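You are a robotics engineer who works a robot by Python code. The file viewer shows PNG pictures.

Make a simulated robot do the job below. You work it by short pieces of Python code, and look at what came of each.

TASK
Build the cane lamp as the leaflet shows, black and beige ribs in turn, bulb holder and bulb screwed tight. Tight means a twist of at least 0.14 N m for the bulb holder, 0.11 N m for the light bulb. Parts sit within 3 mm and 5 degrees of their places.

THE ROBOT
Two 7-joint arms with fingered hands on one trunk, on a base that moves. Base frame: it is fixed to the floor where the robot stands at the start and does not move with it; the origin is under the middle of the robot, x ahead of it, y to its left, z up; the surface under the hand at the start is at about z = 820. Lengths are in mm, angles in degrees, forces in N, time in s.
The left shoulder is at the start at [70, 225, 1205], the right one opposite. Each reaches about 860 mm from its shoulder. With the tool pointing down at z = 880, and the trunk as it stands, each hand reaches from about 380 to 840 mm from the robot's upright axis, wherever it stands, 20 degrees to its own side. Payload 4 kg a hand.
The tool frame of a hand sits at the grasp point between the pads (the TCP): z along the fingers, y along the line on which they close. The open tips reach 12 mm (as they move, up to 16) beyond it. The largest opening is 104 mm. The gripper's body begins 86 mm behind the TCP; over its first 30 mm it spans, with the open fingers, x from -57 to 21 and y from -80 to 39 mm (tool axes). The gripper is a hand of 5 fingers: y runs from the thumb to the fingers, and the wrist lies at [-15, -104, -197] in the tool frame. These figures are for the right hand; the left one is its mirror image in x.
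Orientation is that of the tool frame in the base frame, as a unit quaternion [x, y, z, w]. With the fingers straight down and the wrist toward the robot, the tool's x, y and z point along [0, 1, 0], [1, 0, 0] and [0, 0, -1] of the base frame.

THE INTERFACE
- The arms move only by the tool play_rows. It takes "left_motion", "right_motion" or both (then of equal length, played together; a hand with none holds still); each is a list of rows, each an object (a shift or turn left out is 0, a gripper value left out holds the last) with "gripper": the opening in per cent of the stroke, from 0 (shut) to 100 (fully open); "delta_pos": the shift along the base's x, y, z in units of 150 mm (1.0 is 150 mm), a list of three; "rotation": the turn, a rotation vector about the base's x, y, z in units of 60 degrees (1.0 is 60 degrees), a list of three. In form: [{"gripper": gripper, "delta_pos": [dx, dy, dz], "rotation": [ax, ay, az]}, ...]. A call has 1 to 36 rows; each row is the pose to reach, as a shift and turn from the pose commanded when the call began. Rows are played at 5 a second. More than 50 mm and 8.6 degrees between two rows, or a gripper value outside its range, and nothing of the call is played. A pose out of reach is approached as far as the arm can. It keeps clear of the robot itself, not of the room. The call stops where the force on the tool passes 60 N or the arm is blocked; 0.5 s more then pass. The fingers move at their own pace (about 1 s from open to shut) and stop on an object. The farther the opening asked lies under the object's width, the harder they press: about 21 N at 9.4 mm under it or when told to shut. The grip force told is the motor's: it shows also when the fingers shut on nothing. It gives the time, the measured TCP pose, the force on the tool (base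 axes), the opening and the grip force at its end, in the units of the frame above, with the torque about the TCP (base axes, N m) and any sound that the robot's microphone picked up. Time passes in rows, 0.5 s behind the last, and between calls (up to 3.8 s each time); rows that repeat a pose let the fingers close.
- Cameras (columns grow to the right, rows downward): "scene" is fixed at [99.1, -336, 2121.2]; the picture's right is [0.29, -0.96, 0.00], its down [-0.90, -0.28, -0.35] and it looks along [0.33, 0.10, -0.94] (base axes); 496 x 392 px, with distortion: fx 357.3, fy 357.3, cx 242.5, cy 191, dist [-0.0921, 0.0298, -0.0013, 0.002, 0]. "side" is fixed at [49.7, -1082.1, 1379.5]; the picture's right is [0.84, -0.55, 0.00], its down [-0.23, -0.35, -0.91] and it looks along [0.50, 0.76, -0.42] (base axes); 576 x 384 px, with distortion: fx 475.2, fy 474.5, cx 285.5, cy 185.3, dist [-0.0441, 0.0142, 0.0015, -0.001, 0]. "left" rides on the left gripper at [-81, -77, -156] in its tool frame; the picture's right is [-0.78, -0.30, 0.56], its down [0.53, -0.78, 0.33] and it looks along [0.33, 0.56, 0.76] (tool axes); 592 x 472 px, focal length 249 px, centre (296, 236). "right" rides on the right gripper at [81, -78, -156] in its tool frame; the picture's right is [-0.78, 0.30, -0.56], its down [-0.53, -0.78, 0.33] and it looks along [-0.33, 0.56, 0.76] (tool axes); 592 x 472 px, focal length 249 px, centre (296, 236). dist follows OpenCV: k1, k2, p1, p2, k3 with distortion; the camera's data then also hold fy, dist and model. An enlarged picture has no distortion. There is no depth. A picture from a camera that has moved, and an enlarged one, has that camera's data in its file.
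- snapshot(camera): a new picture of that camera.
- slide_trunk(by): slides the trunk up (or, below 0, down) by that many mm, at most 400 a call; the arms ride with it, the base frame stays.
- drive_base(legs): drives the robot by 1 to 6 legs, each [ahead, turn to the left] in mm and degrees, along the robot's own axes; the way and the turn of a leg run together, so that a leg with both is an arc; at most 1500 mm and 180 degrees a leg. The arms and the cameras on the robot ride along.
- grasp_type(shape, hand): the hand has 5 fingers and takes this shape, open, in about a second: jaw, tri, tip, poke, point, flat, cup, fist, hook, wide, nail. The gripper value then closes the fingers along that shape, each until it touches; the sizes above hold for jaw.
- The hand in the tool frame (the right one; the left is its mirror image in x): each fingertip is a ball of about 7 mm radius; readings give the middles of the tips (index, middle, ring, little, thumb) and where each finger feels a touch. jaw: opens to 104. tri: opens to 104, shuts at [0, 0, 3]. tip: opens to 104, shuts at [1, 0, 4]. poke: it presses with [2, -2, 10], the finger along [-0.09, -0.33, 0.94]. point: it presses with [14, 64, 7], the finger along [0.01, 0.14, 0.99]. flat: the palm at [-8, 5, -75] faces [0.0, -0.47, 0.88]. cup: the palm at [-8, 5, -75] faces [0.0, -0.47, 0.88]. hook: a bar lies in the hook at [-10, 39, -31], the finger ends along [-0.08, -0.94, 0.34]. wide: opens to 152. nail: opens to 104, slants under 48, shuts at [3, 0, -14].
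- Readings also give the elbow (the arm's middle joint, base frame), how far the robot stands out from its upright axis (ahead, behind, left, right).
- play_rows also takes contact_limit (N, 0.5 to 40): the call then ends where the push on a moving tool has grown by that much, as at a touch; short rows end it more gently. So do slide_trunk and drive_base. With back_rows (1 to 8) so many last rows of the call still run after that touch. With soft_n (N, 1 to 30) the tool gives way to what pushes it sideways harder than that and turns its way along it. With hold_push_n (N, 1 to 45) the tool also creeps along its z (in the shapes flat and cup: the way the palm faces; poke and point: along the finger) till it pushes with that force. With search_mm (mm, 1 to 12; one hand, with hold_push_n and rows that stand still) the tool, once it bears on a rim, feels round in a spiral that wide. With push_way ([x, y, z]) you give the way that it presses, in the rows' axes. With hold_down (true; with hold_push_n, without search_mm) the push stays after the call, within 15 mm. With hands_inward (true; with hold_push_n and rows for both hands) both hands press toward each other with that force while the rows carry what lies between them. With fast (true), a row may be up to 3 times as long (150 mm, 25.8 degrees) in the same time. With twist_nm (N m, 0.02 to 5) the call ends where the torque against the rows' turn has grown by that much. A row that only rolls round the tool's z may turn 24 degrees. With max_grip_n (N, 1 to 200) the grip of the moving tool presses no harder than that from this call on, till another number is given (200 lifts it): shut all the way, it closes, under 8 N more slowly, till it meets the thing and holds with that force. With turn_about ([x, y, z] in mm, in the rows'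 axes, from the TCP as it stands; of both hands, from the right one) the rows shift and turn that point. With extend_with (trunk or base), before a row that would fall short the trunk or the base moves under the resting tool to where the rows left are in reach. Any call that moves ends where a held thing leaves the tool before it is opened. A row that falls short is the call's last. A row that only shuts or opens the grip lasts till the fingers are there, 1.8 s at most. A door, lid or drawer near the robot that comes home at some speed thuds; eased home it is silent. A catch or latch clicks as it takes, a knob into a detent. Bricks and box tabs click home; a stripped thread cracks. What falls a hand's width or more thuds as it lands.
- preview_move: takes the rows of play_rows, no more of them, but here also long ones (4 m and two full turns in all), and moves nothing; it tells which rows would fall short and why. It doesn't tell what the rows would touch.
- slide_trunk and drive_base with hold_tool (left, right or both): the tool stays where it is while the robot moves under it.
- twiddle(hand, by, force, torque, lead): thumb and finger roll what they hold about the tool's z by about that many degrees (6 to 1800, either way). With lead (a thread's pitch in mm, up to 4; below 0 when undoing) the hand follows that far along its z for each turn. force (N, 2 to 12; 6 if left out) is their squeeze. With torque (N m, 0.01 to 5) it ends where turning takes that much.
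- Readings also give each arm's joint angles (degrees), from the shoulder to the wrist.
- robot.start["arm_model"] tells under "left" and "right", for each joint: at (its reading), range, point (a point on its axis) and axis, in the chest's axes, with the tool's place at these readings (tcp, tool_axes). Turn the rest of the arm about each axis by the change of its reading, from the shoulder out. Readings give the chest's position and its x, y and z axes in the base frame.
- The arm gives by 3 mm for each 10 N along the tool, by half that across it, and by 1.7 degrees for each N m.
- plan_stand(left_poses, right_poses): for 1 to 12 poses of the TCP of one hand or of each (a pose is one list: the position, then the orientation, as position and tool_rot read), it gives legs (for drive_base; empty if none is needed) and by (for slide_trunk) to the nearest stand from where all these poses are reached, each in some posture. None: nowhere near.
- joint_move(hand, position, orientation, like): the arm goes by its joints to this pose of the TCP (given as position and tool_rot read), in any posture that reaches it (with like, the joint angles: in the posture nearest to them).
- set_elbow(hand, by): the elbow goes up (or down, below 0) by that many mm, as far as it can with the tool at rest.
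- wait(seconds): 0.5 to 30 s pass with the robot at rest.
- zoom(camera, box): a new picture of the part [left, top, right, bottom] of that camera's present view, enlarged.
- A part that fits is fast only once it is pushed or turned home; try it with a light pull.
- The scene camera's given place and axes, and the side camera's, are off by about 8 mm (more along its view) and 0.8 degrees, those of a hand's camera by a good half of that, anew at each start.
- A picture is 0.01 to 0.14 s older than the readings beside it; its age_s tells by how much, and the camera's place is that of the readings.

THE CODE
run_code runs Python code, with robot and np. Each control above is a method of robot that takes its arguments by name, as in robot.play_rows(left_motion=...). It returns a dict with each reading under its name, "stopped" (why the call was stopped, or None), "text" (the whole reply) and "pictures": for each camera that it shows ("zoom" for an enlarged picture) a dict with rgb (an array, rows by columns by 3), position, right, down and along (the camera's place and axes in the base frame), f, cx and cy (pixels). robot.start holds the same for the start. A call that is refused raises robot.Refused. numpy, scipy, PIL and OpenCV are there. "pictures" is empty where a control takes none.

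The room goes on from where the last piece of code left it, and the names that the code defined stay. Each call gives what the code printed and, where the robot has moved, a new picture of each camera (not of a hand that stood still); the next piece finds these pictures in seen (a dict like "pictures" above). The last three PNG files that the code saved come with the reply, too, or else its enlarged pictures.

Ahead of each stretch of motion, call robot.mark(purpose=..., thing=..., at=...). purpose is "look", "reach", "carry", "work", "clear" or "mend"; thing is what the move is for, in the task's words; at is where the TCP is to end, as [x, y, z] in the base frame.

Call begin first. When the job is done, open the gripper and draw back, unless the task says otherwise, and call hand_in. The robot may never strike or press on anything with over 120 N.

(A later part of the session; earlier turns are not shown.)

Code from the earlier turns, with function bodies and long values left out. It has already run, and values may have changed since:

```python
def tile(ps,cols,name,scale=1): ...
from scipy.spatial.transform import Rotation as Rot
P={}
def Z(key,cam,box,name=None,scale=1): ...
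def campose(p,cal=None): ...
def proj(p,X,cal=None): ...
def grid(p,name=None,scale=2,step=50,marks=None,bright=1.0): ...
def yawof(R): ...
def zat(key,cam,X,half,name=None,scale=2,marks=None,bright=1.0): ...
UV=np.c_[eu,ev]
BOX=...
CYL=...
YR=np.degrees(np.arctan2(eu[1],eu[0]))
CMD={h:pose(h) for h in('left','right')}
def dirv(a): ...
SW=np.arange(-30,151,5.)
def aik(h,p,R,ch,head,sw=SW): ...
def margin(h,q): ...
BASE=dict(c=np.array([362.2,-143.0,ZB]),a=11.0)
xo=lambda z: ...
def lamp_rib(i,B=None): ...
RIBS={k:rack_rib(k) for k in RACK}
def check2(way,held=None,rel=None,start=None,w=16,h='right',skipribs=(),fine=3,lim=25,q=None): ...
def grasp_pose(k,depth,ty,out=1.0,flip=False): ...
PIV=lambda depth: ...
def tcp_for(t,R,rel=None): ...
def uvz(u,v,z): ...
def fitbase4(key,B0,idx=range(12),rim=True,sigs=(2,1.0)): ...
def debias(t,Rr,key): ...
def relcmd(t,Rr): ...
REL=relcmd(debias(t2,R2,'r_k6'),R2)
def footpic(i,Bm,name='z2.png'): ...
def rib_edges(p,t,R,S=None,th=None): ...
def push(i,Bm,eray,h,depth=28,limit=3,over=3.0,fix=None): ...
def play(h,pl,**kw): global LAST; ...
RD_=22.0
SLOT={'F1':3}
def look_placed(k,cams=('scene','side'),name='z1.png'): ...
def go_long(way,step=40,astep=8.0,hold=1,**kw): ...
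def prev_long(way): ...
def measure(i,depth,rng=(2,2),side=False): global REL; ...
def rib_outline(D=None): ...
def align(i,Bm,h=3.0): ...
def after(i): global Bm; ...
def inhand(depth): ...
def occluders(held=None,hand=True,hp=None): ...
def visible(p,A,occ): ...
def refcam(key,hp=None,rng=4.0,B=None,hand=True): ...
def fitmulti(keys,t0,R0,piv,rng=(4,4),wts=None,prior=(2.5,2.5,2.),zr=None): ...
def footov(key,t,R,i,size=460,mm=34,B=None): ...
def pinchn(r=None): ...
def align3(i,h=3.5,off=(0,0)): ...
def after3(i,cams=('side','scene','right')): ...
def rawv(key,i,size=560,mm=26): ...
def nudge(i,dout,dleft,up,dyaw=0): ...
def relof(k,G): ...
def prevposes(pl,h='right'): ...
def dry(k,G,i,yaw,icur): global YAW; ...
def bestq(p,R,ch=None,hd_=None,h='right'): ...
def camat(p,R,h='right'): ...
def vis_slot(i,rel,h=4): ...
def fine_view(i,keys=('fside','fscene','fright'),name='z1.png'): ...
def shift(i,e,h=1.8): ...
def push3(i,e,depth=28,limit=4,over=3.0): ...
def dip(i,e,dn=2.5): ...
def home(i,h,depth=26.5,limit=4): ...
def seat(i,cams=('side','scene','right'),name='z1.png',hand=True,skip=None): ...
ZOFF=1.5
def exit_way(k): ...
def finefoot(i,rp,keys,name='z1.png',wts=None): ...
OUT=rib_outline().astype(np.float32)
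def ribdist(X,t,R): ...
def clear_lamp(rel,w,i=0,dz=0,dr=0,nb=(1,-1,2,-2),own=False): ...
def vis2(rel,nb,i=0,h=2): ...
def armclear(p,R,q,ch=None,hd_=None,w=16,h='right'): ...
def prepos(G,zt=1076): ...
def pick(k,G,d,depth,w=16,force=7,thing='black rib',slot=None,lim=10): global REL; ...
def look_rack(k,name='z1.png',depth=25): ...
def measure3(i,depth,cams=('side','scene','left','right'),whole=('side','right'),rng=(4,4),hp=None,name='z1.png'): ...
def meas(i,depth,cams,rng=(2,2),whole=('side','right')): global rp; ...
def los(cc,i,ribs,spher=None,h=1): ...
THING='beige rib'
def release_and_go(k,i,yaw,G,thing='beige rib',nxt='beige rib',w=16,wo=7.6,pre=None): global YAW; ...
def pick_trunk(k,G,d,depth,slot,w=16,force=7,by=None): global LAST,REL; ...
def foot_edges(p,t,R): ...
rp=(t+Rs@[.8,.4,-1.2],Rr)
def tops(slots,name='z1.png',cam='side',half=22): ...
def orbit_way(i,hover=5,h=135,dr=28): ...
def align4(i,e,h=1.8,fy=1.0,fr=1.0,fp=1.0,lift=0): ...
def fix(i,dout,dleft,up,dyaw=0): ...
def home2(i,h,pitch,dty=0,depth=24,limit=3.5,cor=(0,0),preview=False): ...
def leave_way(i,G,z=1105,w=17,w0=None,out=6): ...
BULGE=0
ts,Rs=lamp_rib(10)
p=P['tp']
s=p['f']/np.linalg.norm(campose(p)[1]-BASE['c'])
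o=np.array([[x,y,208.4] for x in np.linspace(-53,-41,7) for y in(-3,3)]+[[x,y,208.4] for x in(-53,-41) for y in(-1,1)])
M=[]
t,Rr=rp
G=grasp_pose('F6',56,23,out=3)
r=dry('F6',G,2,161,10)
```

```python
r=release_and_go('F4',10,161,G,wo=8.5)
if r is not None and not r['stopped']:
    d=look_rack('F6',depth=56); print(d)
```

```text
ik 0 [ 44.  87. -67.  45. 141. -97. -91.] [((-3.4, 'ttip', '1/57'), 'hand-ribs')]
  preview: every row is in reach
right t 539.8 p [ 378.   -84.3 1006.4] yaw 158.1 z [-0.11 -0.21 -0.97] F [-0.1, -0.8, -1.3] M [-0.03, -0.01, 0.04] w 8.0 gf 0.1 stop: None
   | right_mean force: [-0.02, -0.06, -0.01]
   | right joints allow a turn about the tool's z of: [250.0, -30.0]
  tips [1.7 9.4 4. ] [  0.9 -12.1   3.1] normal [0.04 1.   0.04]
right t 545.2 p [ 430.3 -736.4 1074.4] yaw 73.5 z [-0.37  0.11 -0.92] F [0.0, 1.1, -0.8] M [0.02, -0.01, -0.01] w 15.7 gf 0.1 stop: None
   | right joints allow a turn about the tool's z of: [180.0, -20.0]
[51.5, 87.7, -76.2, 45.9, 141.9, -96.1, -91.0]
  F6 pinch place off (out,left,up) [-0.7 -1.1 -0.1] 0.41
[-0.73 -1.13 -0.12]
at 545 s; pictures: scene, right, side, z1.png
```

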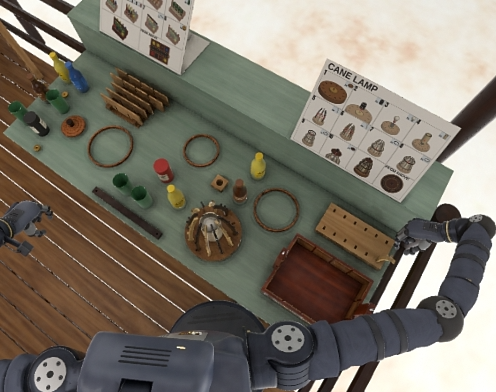

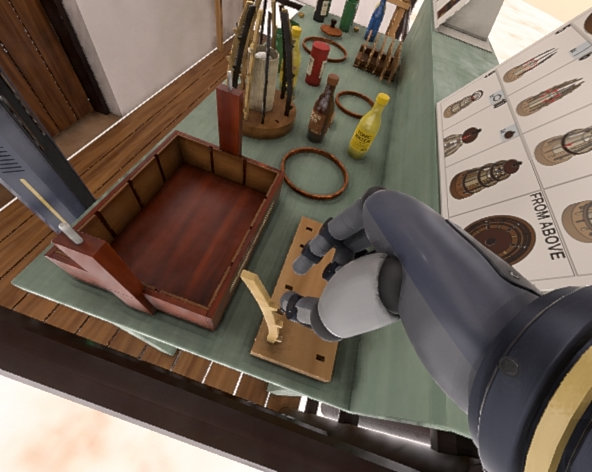

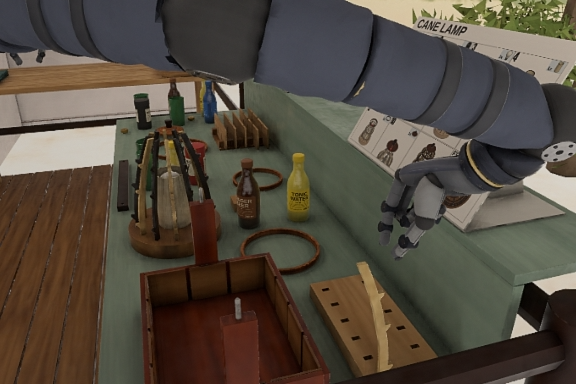

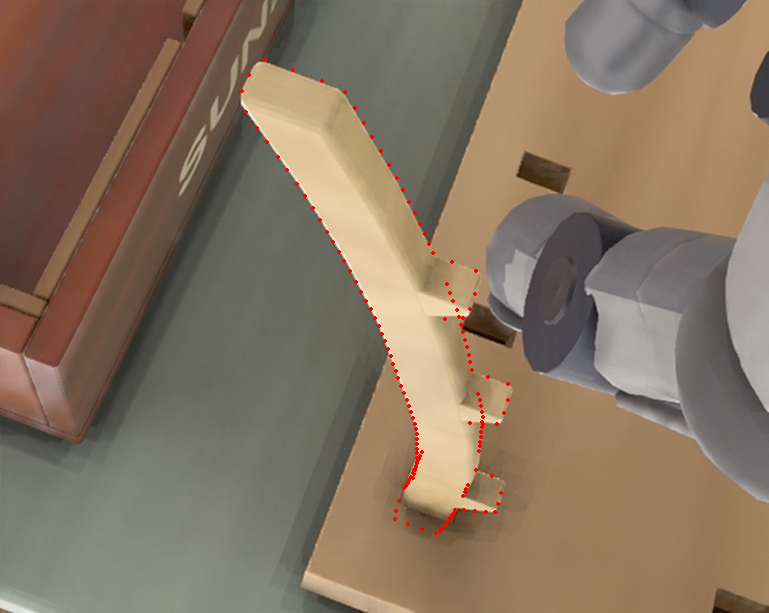

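```python
r=pick('F6',G,d,56,force=7.5,slot=2,thing=THING)
```

```text
right t 548.5 p [ 417.1 -733.7 1001.6] yaw 73.6 z [-0.37  0.11 -0.92] F [0.2, -0.1, 0.5] M [0.04, -0.01, 0.0] w 3.9 gf 7.5 stop: None
   | right_mean force: [0.18, 0.07, 0.2]
   | right_touch: [[0.6, 3.1, 4.2], -, -, -, [0.0, -4.7, 2.4]]
   | right joints allow a turn about the tool's z of: [190.0, -20.0]
  tips [1.2 8.1 4.2] [ 0.  -9.6  3.1] normal [0.07 1.   0.06]
right t 550.3 p [ 415.5 -733.7 1034.1] yaw 73.5 z [-0.37  0.11 -0.92] F [0.8, 0.3, -0.9] M [0.02, -0.02, -0.01] w 2.5 gf 7.1 stop: None
   | right_touch: [[1.3, 3.0, 5.1], -, -, -, [-0.9, -4.7, 2.6]]
   | right joints allow a turn about the tool's z of: [210.0, -20.0]
  tips [1.2 8.1 4.2] [ 0.  -9.6  3.1] normal [0.07 1.   0.06]
  fit [-0.41  1.15  2.96 -0.23  0.36 -0.35] [np.float64(0.393), np.float64(0.393), np.float64(0.393)]
  in hand: lean [ -0.84  -0.57 -13.54] 0.39
  foot in the tool frame [-76.77   0.87 136.96]
at 550 s; pictures: scene, right, side, z1.png
```

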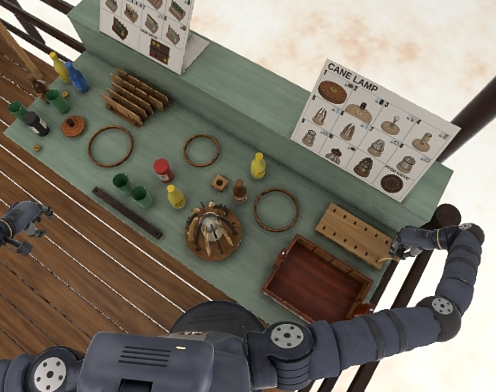

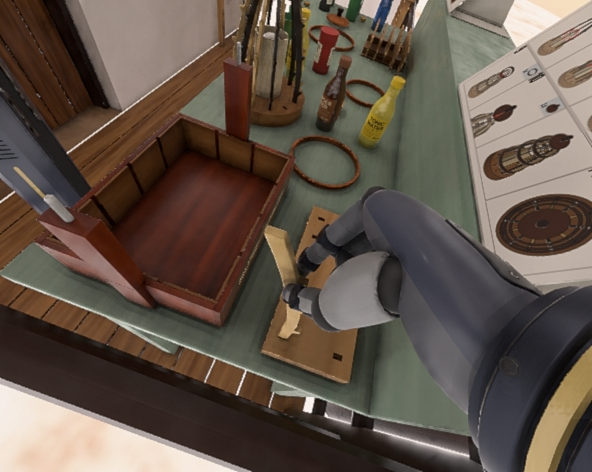

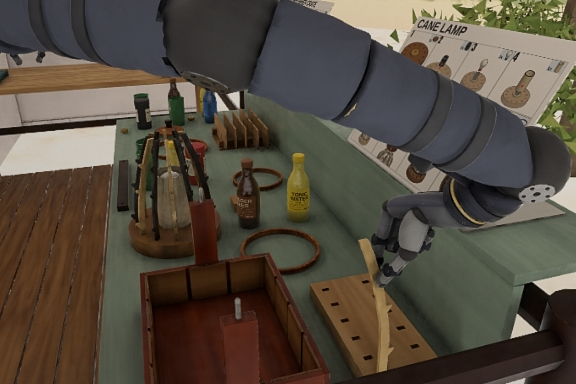

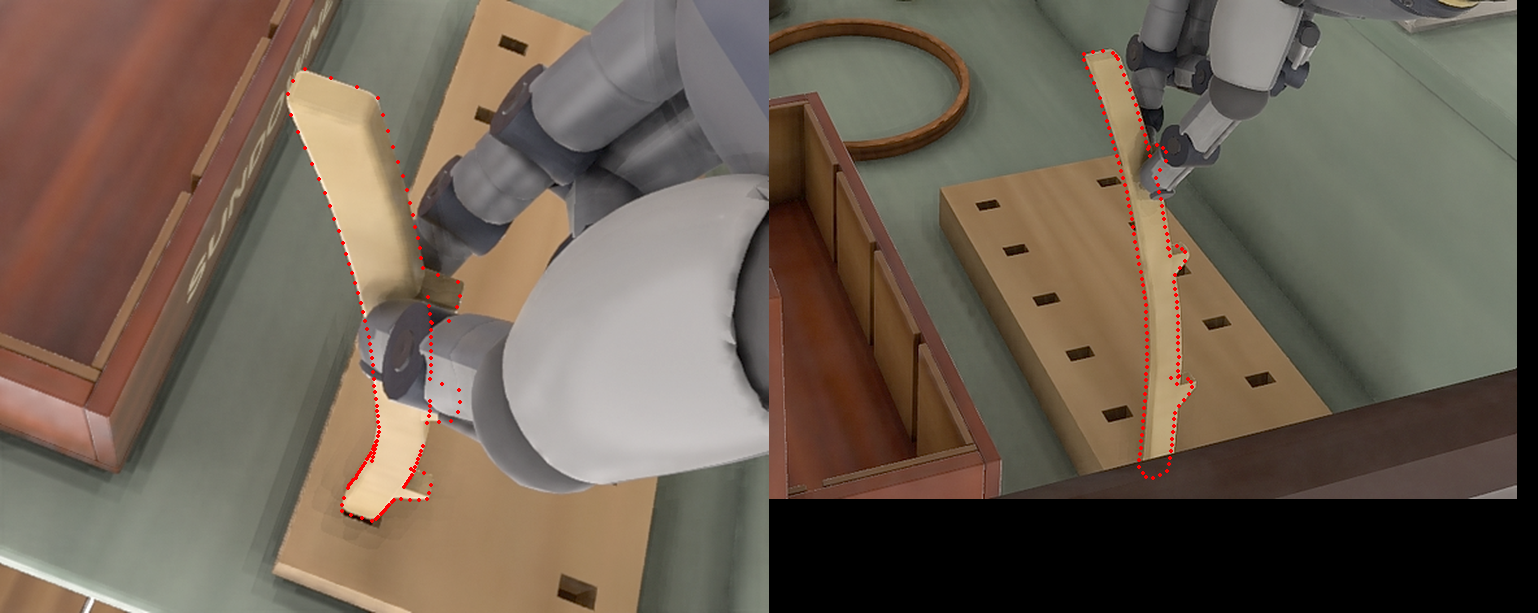

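```python
k='F6'; i=2
way=[tcp_for(*w) for w in exit_way(k)+orbit_way(i,5)]
check2(way,k,REL,w=3)
if prev_long(way):
    r=go_long(way)
    e=meas(2,56,('right',),rng=(3,3)); print(e)
```

```text
ik 0 [ 44.  55. -63. 118.  48. -50.  55.] [((10.1, 'ttip', '48/48'), 'hand-ribs'), ((13.5, '', '48/48'), 'rib-ribs'), ((22.3, '', '48/48'), 'rib-ltube')]
  preview: every row is in reach
right t 554.3 p [ 400.9 -188.8 1034.3] yaw 38.0 z [-0.22  0.3  -0.93] F [0.4, -0.1, -0.4] M [-0.02, -0.01, 0.0] w 2.5 gf 7.5 stop: None
   | right_touch: [[1.3, 3.2, 4.0], -, -, -, [1.5, -3.7, 2.9]]
   | right joints allow a turn about the tool's z of: [130.0, -20.0]
   right [-1.6  1.6] 0.38 15;  fit [-1.21  0.77  2.38 -0.31  0.44 -1.09] [0.383, 0.382, 0.382]
  foot (out,left,up) [-3.14 -2.25  2.32] lean [ -0.88  -1.18 -46.67] az wanted -49.0
     fright slot shift [0 0] 32
  fine [0.46 0.19 0.11] foot (out,left,up) [-2.67 -2.05  3.13]
  along the sight [-2.29 -1.35] sight slope [-0.12 -0.22]
[-2.67 -2.05  3.13]
at 554 s; pictures: scene, right, side, z2.png, z1.png
```

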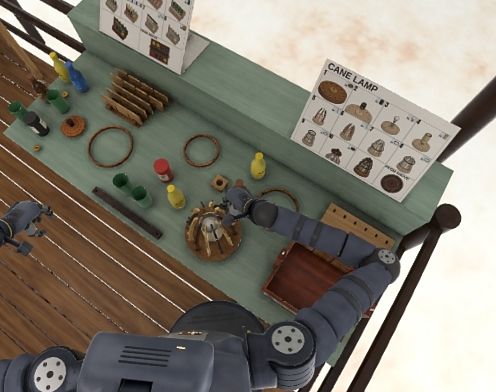

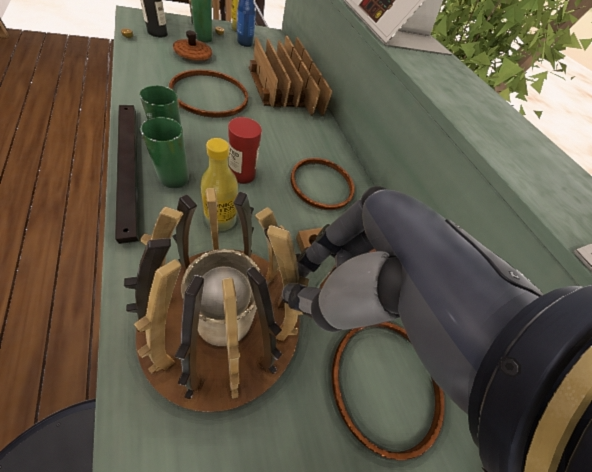

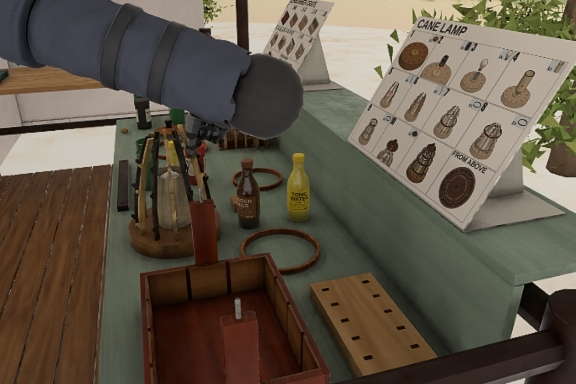

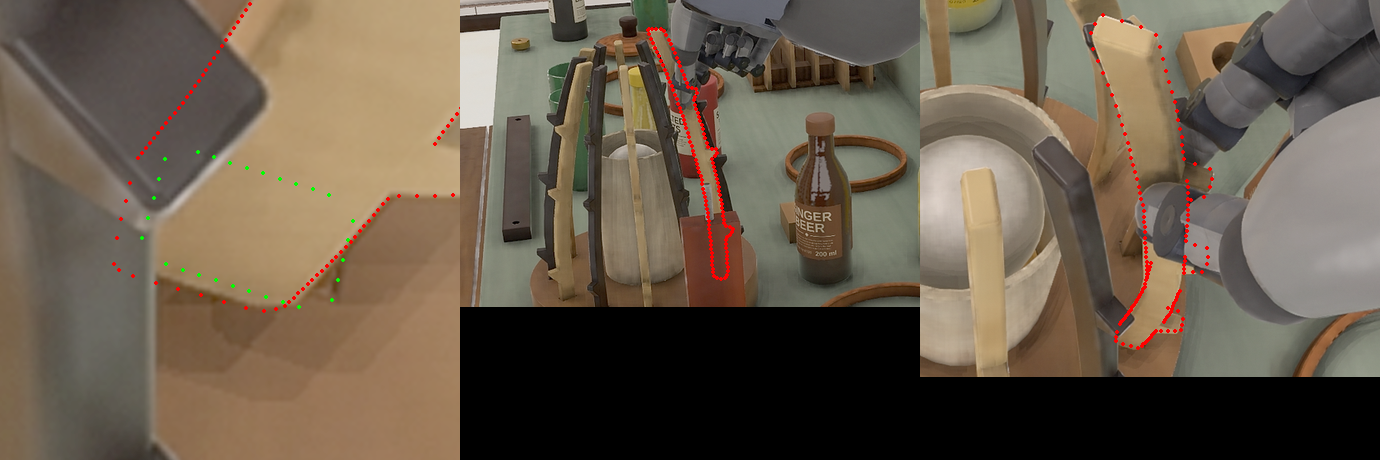

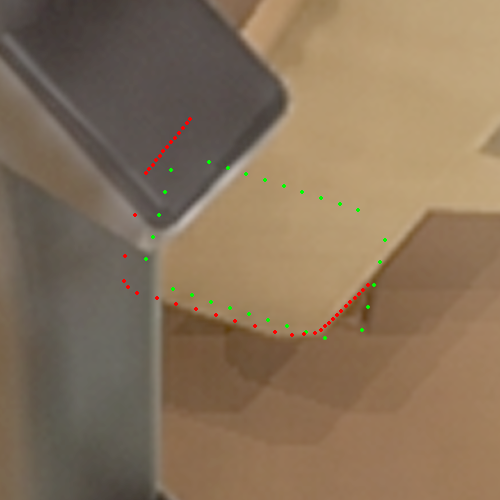

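```python
r=align4(2,e,h=3.0,fy=.85,fr=.7,fp=1.0)
e=meas(2,56,('right',),rng=(2,2)); print(e)
```

```text
right t 555.4 p [ 401.3 -189.4 1033.8] yaw 36.2 z [-0.2   0.3  -0.93] F [-0.7, 0.6, 0.2] M [0.0, 0.0, -0.02] w 2.5 gf 7.6 stop: None
   | right_touch: [[1.5, 2.7, 3.8], -, -, -, [0.4, -3.7, 3.6]]
   | right joints allow a turn about the tool's z of: [130.0, -20.0]
   right [0.  0.3] 0.43 12;  fit [-0.41  0.63 -0.33 -0.52 -0.07  2.14] [0.376, 0.376, 0.375]
  foot (out,left,up) [-2.57 -1.73  3.94] lean [ -0.75  -0.75 -48.79] az wanted -49.0
     fright slot shift [0 0] 30
  fine [0.27 0.   0.05] foot (out,left,up) [-2.3  -1.71  4.69]
  along the sight [-1.67 -0.64] sight slope [-0.13 -0.23]
[-2.3  -1.71  4.69]
at 555 s; pictures: scene, side, z2.png, z1.png
```

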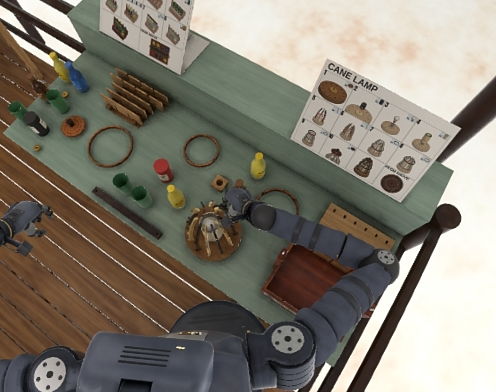

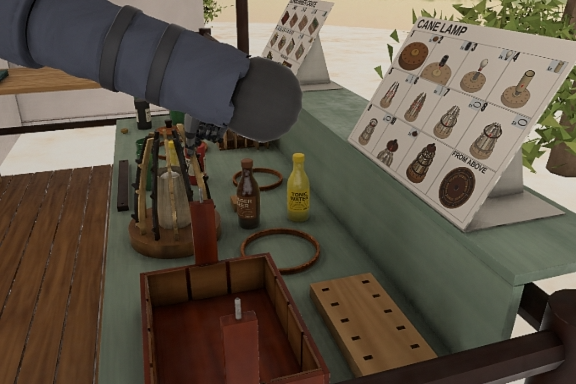

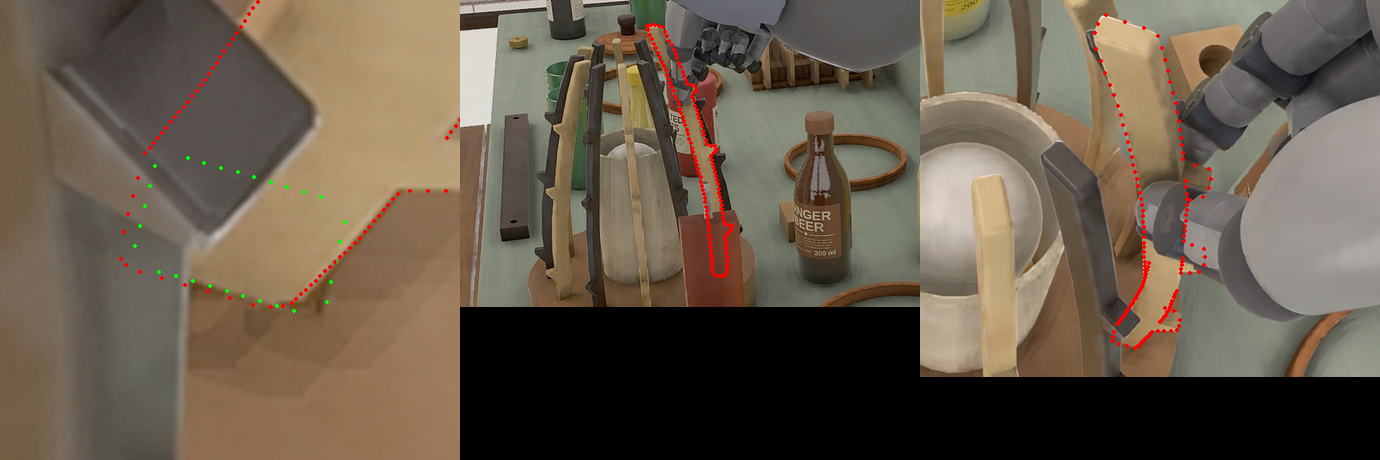

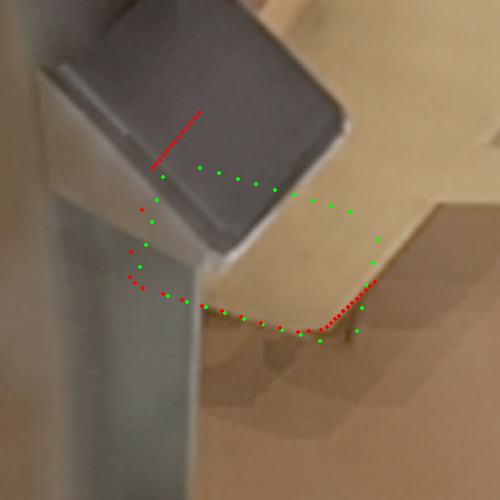

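```python
r=shift(2,np.array([-1.9,-1.4,3.8]),h=2.6)
e=meas(2,56,('right',),rng=(2,2)); print(e)
```

```text
right t 556.1 p [ 404.2 -187.9 1033.4] yaw 36.4 z [-0.2   0.3  -0.93] F [0.1, -1.5, -0.6] M [0.03, -0.02, -0.01] w 2.5 gf 7.8 stop: None
   | right_touch: [[0.7, 3.2, 4.3], -, -, -, [0.6, -3.4, 3.8]]
   | right joints allow a turn about the tool's z of: [130.0, -20.0]
   right [-0.9 -0.1] 0.42 14;  fit [ 0.03 -0.58 -0.52 -0.26 -0.9  -1.92] [0.369, 0.369, 0.369]
  foot (out,left,up) [-0.07 -0.15  1.91] lean [ -0.09  -0.91 -49.17] az wanted -49.0
     fright slot shift [0 0] 30
  fine [0.44 0.25 0.11] foot (out,left,up) [0.37 0.11 2.72]
  along the sight [0.74 0.73] sight slope [-0.13 -0.23]
[0.37 0.11 2.72]
at 556 s; pictures: scene, side, z2.png, z1.png
```

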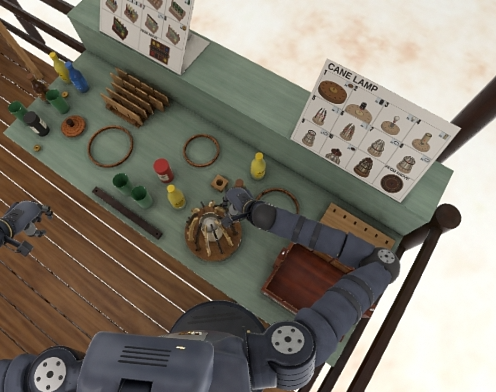

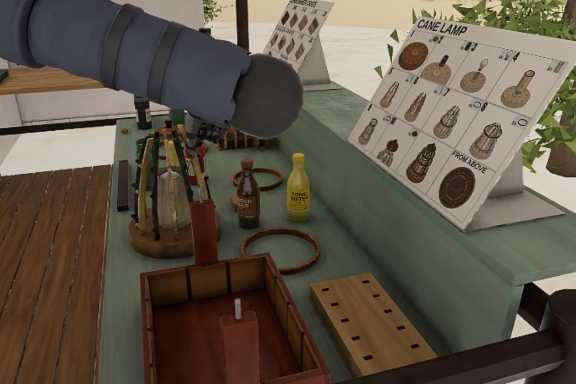

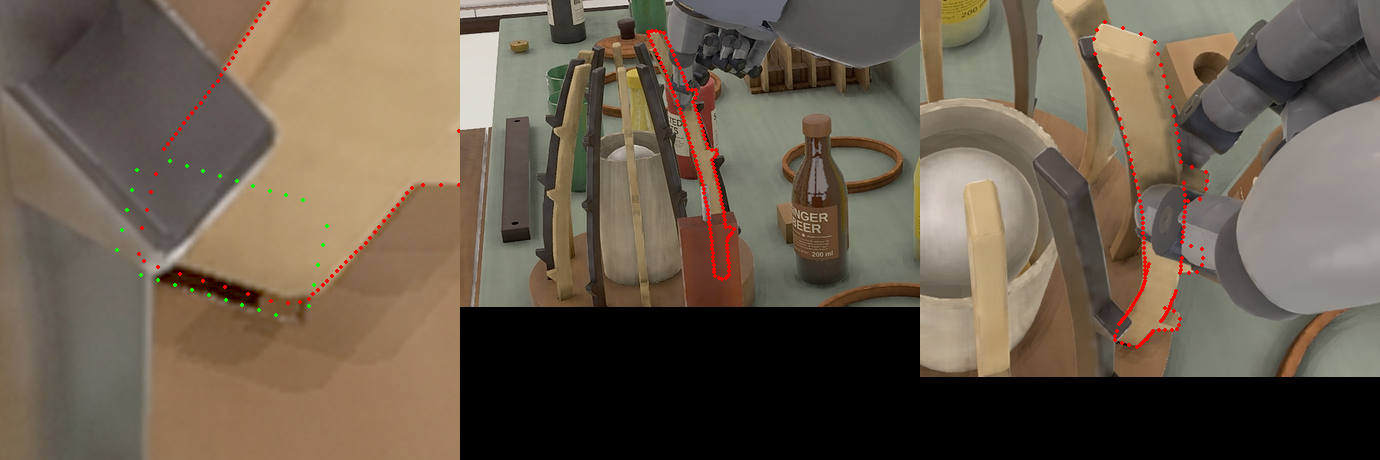

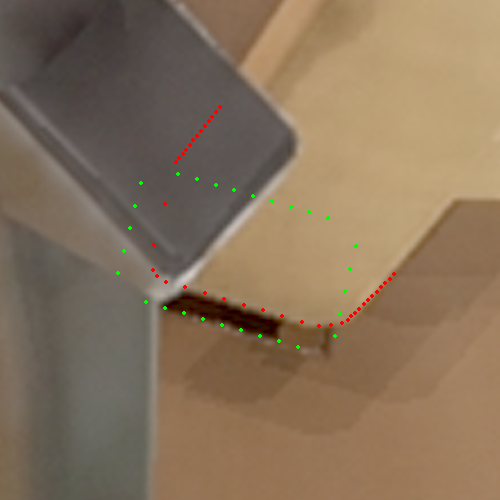

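```python
robot.mark(purpose='work',thing=THING,at=(CMD['right'][0]+[0,0,-22]).tolist())
r,dd=push3(2,np.array([0.4,0.15,2.7]),depth=24,limit=3.5)
tops([1,2,3,4,5,0])
```

```text
right t 559.0 p [ 401.8 -189.1 1009.1] yaw 36.3 z [-0.19  0.3  -0.93] F [0.2, -0.4, 2.4] M [0.04, -0.01, -0.01] w 2.3 gf 7.3 stop: None
   | right_touch: [[1.0, 2.3, 3.8], -, -, -, [1.5, -3.6, 3.1]]
   | right joints allow a turn about the tool's z of: [130.0, -20.0]
  foot is about 23.3 mm into the slot
at 559 s; pictures: scene, right, side, z1.png
```

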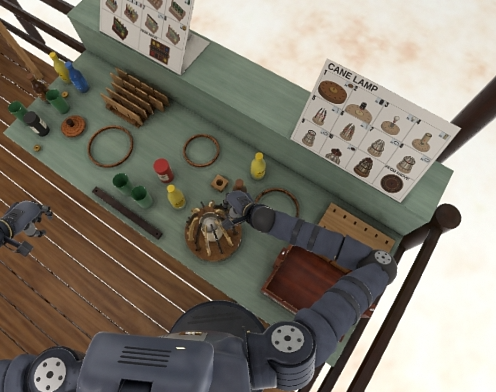

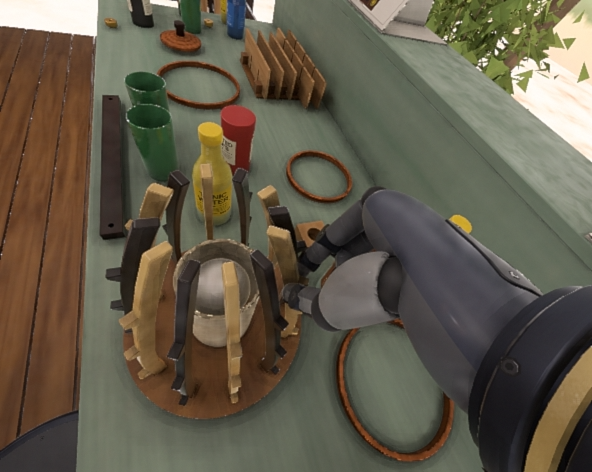

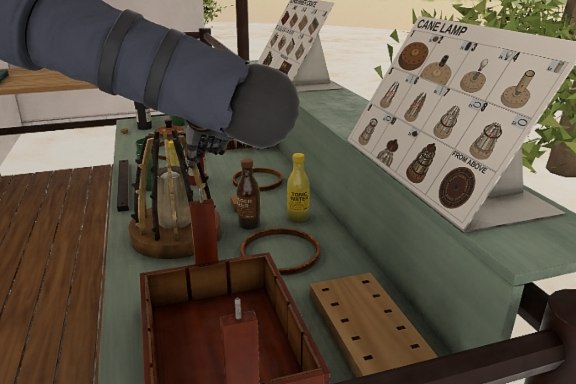

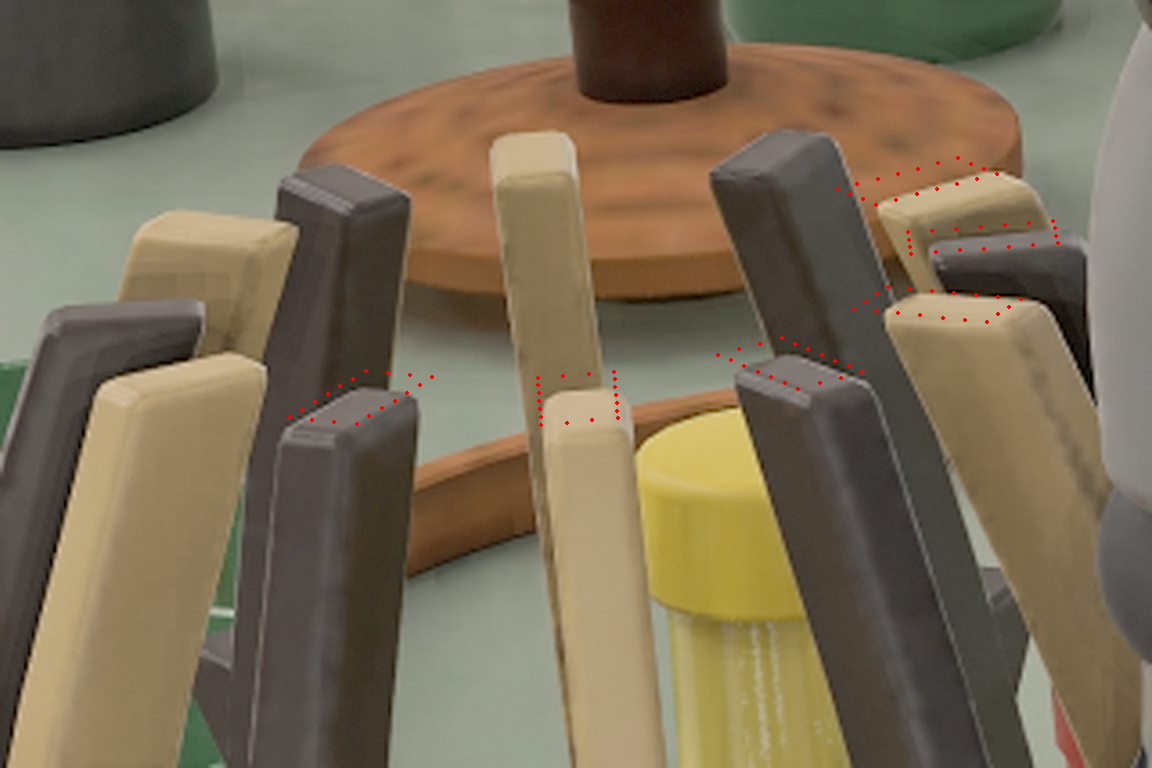

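```python
RIBS['F6']=lamp_rib(2); SLOT['F6']=2
print(BOX); print(CYL)
```

```text
{'crate': ((307, 542), (283, 610), 898), 'postL': ((396, 455), (280, 304), 1012), 'postR': ((396, 455), (590, 614), 1012), 'rack': ((607, 731), (342, 612), 846), 'wall': ((776, 1000), (-2000, 640), 1033), 'table': ((230, 776), (-900, 625), 818), 'rail': ((-500, 900), (665, 740), 985), 'div': ((640, 780), (-620, -390), 900)}
{'boltL': (array([ 326.21, -400.34, 1045.8 ]), 4, 1047), 'boltR': (array([ 238.99, -695.4 , 1045.94]), 4, 1047), 'G': (array([ 526.83, -193.77,  983.99]), 28, 935), 'Gn': (array([ 526.83, -193.77,  983.99]), 15, 984), 'Y': (array([ 643.76, -230.06,  985.12]), 28, 935), 'Yn': (array([ 643.76, -230.06,  985.12]), 15, 984), 'Y2': (array([437.06,  25.42, 980.96]), 28, 935), 'Y2n': (array([437.06,  25.42, 980.96]), 15, 984), 'red': (array([525.15, 109.98, 930.23]), 31, 930), 'g1': (array([423.82, 229.21, 935.  ]), 35, 937), 'g2': (array([399.45, 144.42, 935.  ]), 35, 937), 'g3': (array([690.78, 666.11, 935.  ]), 35, 937), 'blk': (array([ 556.8 , -101.7 ,  886.63]), 36, 842), 'ltube': (array([ 362.2 , -143.3 ,  852.91]), 37, 980)}
at 559 s; pictures: none, as the robot has not moved
```

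```python
for z in range(-20,212,10): print(z, round(float(80.8+xo(z)),1), end=' | ')
print(); print(np.round(OUT.reshape(-1,2)+[80.8,0],1).tolist()[::3])
Z('lf1','side',[345,100,445,190]); Z('lf2','side',[395,125,495,215])
a=grid(P['lf1'],None,1.4,bright=1.2); b=grid(P['lf2'],None,1.4,bright=1.2); tile([a,b],2,'z1.png')
Z('lf3','scene',[288,108,368,172]); Z('lf4','scene',[345,140,425,204])
a=grid(P['lf3'],None,1.6,bright=1.1); b=grid(P['lf4'],None,1.6,bright=1.1); tile([a,b],2,'z2.png')
```

```text
-20 86.9 | -10 86.8 | 0 86.8 | 10 86.5 | 20 86.2 | 30 85.8 | 40 85.2 | 50 84.4 | 60 83.1 | 70 81.8 | 80 80.1 | 90 77.8 | 100 75.3 | 110 72.9 | 120 70.5 | 130 68.1 | 140 65.3 | 150 62.1 | 160 58.7 | 170 55.4 | 180 51.8 | 190 47.8 | 200 43.4 | 210 39.8 | 
[[85.6, -22.0], [86.3, 15.5], [85.9, 28.7], [81.0, 76.0], [82.5, 103.6], [69.6, 124.0], [67.7, 155.3], [55.3, 170.4], [39.8, 208.4], [37.7, 185.6], [50.8, 148.0], [62.4, 103.6], [72.9, 46.0], [74.8, -19.4]]
at 559 s; pictures: z1.png, z2.png
```

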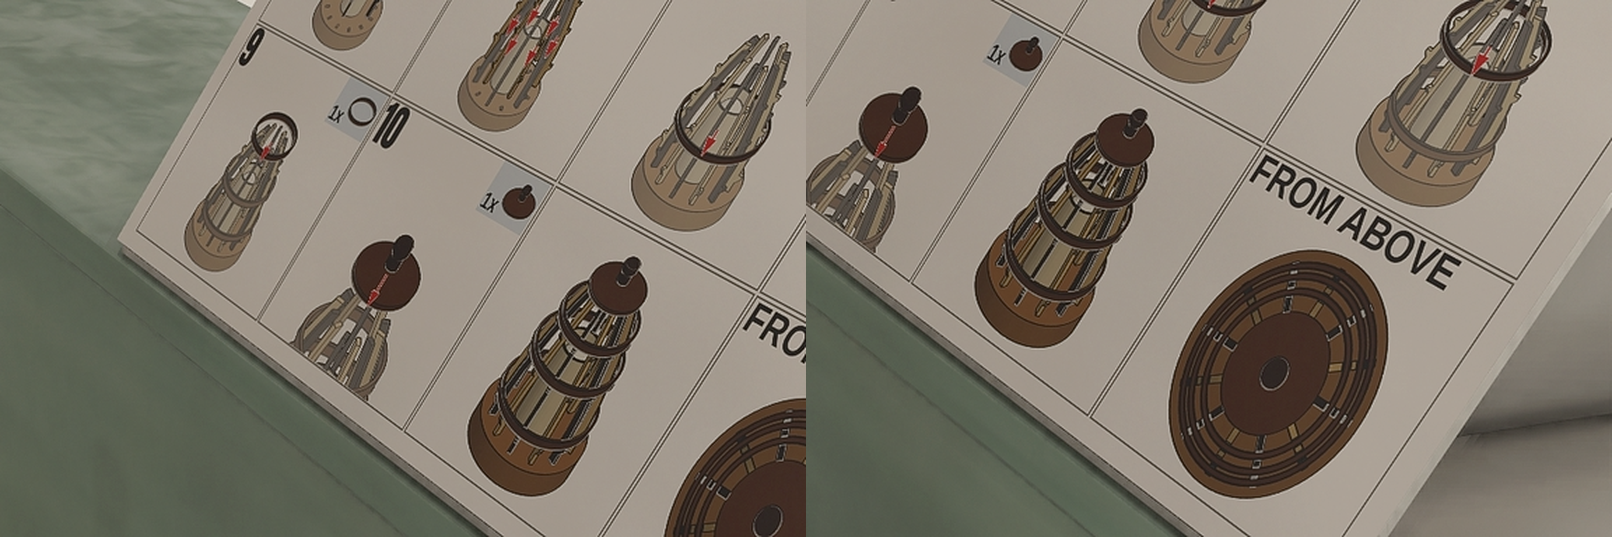

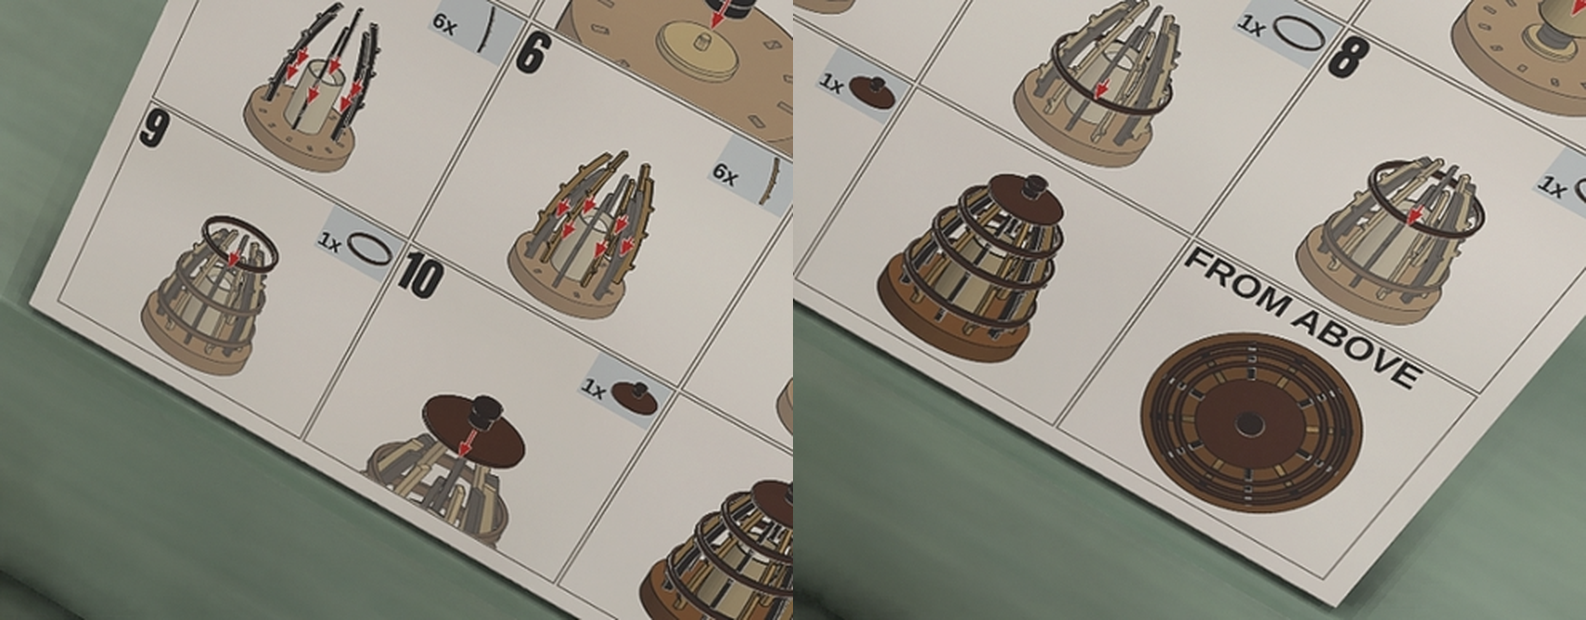

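```python
def Rside(az,up,sw=0,tx=0):
    """tool z horizontal toward the lamp's axis from azimuth az+sw; up=+1: index on top, -1: thumb on top"""
    z=-dirv(az+sw); y=np.array([0,0,float(up)]); return np.c_[np.cross(y,z),y,z]@Rot.from_euler('x',tx,degrees=True).as_matrix()
CYL['lamp']=(BASE['c'].copy(),108,853)
def reachset(h,poses,ch,hd_,mmin=5,clear=15,skip=('table','lamp','ltube')):
    """swivels for which all poses have margin and a clear arm"""
    ok=np.ones(len(SW),bool); M=np.full(len(SW),1e9); Q=[]
    for p,R in poses:
        o=aik(h,p,R,ch,hd_)
        if o is None: return None
        m=margin(h,o[0]); M=np.minimum(M,m); Q.append(o[0])
    if not (np.nan_to_num(M,nan=-9)>mmin).any(): return None
    M=np.nan_to_num(M,nan=-99); j=int(np.argmax(M)); return round(float(M[j])),int(SW[j]),[q[j] for q in Q],SW[M>0][[0,-1]]
print(SW[[0,1,-1]], (BASE['c']@UV).round(1))
c=BASE['c']; res=[]
for v in(-300,-200,-100,0):
  for hdr in(0,):
    for cz in(1105,1205,1305,1405):
      ch=uvz(-14,v,cz); hd_=YR+hdr
      for h in('right','left'):
        for up in(1,-1):
          best=None
          for az in(-64,-94,-124,-154,176,146,116,86,56):
            for sw in(-30,0,30):
              R=Rside(az,up,sw); ps=[(c+dirv(az)*96+[0,0,z],R) for z in(35,110,185)]
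              o=reachset(h,ps,ch,hd_)
              if o and (best is None or o[0]>best[0]): best=(o[0],o[1],az,sw,o[2][0].round(),o[3])
          if best: print(v,cz,h,up,best)
```

```text
[-30. -25. 150.] [387.8  34.9]
-300 1105 right 1 (22, 15, -124, -30, array([ -4.,  13.,  54.,  84., 139., -93., -84.]), array([-20.,  95.]))
-300 1105 right -1 (25, 50, -124, -30, array([-32.,  37.,  53., 116.,  97., -83., 125.]), array([20., 70.]))
-300 1105 left 1 (25, 55, 86, 30, array([  39.,    2.,  -99.,   89., -100.,  -64.,  125.]), array([-25., 120.]))
-300 1105 left -1 (30, 90, 56, 0, array([ 80.,   7., -97.,  84., 120., -38., 129.]), array([ 10., 150.]))
-300 1205 right 1 (21, -15, 86, 30, array([ -21.,    1.,  -23.,   93., -137.,  -86.,  114.]), array([-30.,  30.]))
-300 1205 right -1 (31, 80, -94, -30, array([-12.,  65.,   6.,  78., 121., -80.,  83.]), array([35., 90.]))
-300 1205 left 1 (21, 40, 86, 30, array([  25.,   -2.,  -91.,   67., -124.,  -65.,  145.]), array([  5., 110.]))
-300 1205 left -1 (30, 80, 86, 0, array([  64.,    8., -104.,  103.,   27.,  -34., -136.]), array([ -5., 145.]))
-300 1305 right 1 (24, 30, 116, 30, array([ -23.,   19.,  -29.,   77., -138.,  -91.,  147.]), array([ 0., 70.]))
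-300 1305 right -1 (37, 85, -94, -30, array([  1.,  59., -15.,  61., 123., -76.,  69.]), array([ 30., 110.]))
-300 1305 left -1 (28, 75, 86, 0, array([  52.,    6., -106.,   88.,   18.,  -24., -139.]), array([-20., 130.]))
-300 1405 right 1 (7, 25, 116, 30, array([  -7.,    7.,  -29.,   32., -140., -108.,  165.]), array([ 0., 50.]))
-300 1405 right -1 (39, 90, -124, 0, array([  4.,  51., -23.,  44., 124., -76.,  52.]), array([ 25., 125.]))
-300 1405 left -1 (24, 70, 86, 0, array([  41.,    1., -106.,   66.,   13.,  -10., -143.]), array([-25., 120.]))
-200 1105 right 1 (21, 10, -124, -30, array([ -9.,  -0.,  49., 101., 134., -87., -86.]), array([-30.,  95.]))
-200 1105 right -1 (34, 70, -94, -30, array([-20.,  63.,  22., 106., 115., -76., 110.]), array([25., 80.]))
-200 1105 left 1 (27, 105, 56, 0, array([  67.,    7., -117.,   61., -133.,  -85., -145.]), array([-15., 135.]))
-200 1105 left -1 (36, 90, 56, 0, array([ 79.,  23., -96.,  96., 121., -41., 124.]), array([  5., 145.]))
-200 1205 right 1 (20, 20, -124, -30, array([ -11.,    6.,   40.,   80.,  139.,  -95., -105.]), array([-15., 125.]))
-200 1205 right -1 (35, 70, -94, -30, array([-16.,  56.,   9.,  97., 109., -73.,  98.]), array([25., 90.]))
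-200 1205 left 1 (32, 70, 86, 30, array([  39.,   13., -111.,   82., -107.,  -79.,  139.]), array([-30., 110.]))
-200 1205 left -1 (41, 90, 56, 0, array([  70.,   20., -101.,   87.,  123.,  -37.,  111.]), array([ -5., 140.]))
-200 1305 right 1 (22, 15, 176, -30, array([ -28.,   18.,  -28.,   78., -141.,  -93.,  148.]), array([-10.,  55.]))
-200 1305 right -1 (42, 75, -94, -30, array([ -9.,  52.,  -6.,  82., 110., -67.,  84.]), array([ 20., 105.]))
-200 1305 left 1 (23, 65, 116, 0, array([  28.,   -0., -117.,   54., -109.,  -91.,  149.]), array([10., 95.]))
-200 1305 left -1 (40, 90, 86, -30, array([  60.,   18., -107.,   83.,  123.,  -29.,  102.]), array([-20., 135.]))
-200 1405 right 1 (6, 5, 176, -30, array([ -11.,    5.,  -22.,   34., -147., -109.,  165.]), array([-10.,  30.]))
-200 1405 right -1 (47, 80, -94, -30, array([  3.,  46., -24.,  60., 117., -64.,  66.]), array([ 10., 120.]))
-200 1405 left -1 (35, 70, 86, -30, array([ 41.,  12., -89.,  61., 115., -40.,  87.]), array([-25., 130.]))
-100 1105 right 1 (24, 15, -94, -30, array([  0.,  12.,  22.,  89., 138., -91., -85.]), array([-25., 115.]))
-100 1105 right -1 (27, 75, -64, -30, array([ 45.,  61., -48.,  92., 122., -82.,  98.]), array([ 35., 110.]))
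-100 1105 left 1 (27, 10, 86, -30, array([ 13.,   4., -20.,  82., 135., -87., -88.]), array([-25., 135.]))
-100 1105 left -1 (37, 80, 56, 0, array([ 67.,  39., -81., 103., 115., -54., 121.]), array([ 15., 140.]))
-100 1205 right 1 (23, 20, -124, -30, array([ -20.,    1.,   25.,   91.,  141.,  -83., -116.]), array([-15., 135.]))
-100 1205 right -1 (34, 80, -64, -30, array([ 40.,  56., -55.,  83., 120., -77.,  85.]), array([ 35., 115.]))
-100 1205 left 1 (29, 0, 146, 0, array([  -2.,    9.,  -77.,   86., -135.,  -76.,  120.]), array([-30.,  60.]))
-100 1205 left -1 (38, 55, 56, 0, array([ 38.,  29., -55.,  94.,  94., -69., 114.]), array([ 10., 115.]))
-100 1305 right 1 (23, 15, 146, 30, array([ -11.,   27.,  -62.,   76., -139.,  -92.,  145.]), array([-15.,  55.]))
-100 1305 right -1 (39, 85, -94, 0, array([ 28.,  54., -53.,  75., 119., -73.,  72.]), array([ 35., 125.]))
-100 1305 left 1 (27, 5, 116, 30, array([   0.,    6.,  -73.,   62., -137.,  -87.,  138.]), array([-20.,  60.]))
-100 1305 left -1 (45, 60, 56, 0, array([ 36.,  27., -64.,  79.,  98., -61.,  98.]), array([  0., 115.]))
-100 1405 right 1 (7, -5, -154, -30, array([  -7.,   -4.,   29.,   32.,  146., -108., -164.]), array([-15., 105.]))
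-100 1405 right -1 (44, 90, -124, 30, array([ 21.,  48., -56.,  64., 119., -68.,  58.]), array([ 30., 130.]))
-100 1405 left -1 (46, 60, 86, -30, array([ 28.,  23., -67.,  69., 100., -54.,  84.]), array([-15., 135.]))
0 1105 right 1 (26, 10, -94, -30, array([ -3.,   7.,  11.,  97., 134., -81., -91.]), array([-30., 120.]))
0 1105 right -1 (36, 70, -64, -30, array([ 48.,  52., -52.,  99., 115., -74., 110.]), array([ 25., 110.]))
0 1105 left 1 (29, 10, 56, 30, array([  1.,   7.,  -2.,  95., 134., -75., -95.]), array([-25., 115.]))
0 1105 left -1 (36, 70, 56, 0, array([ 50.,  49., -57., 105., 113., -71., 114.]), array([ 25., 110.]))
0 1205 right 1 (24, 15, -94, -30, array([  -1.,    9.,    5.,   76.,  137.,  -91., -107.]), array([-30., 120.]))
0 1205 right -1 (42, 75, -64, -30, array([ 43.,  49., -60.,  90., 114., -67.,  98.]), array([ 20., 115.]))
0 1205 left 1 (27, 10, 86, 0, array([  -6.,    6.,   -2.,   82.,  135.,  -88., -109.]), array([-25., 105.]))
0 1205 left -1 (37, 65, 56, 0, array([ 36.,  43., -53.,  96., 104., -72., 104.]), array([ 20., 115.]))
0 1305 right 1 (25, 20, -154, -30, array([  -9.,   25.,  -60.,   75., -139.,  -89.,  146.]), array([-5., 65.]))
0 1305 right -1 (46, 75, -64, -30, array([ 37.,  41., -62.,  75., 113., -65.,  84.]), array([ 15., 120.]))
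0 1305 left 1 (26, 0, 176, -30, array([  -2.,    8.,  -75.,   64., -138.,  -89.,  136.]), array([-25.,  50.]))
0 1305 left -1 (43, 70, 56, 0, array([ 35.,  38., -61.,  81., 107., -65.,  89.]), array([ 15., 120.]))
0 1405 right 1 (7, 15, -154, -30, array([  -1.,    6.,  -58.,   29., -141., -108.,  164.]), array([-5., 45.]))
0 1405 right -1 (48, 75, -64, -30, array([ 36.,  30., -65.,  50., 116., -66.,  66.]), array([  5., 115.]))
0 1405 left 1 (7, 5, 116, 30, array([   3.,   -2.,  -59.,   19., -145., -108.,  165.]), array([-10.,  50.]))
0 1405 left -1 (49, 75, 56, 0, array([ 35.,  29., -70.,  58., 115., -62.,  70.]), array([  0., 115.]))
at 559 s; pictures: none, as the robot has not moved
```

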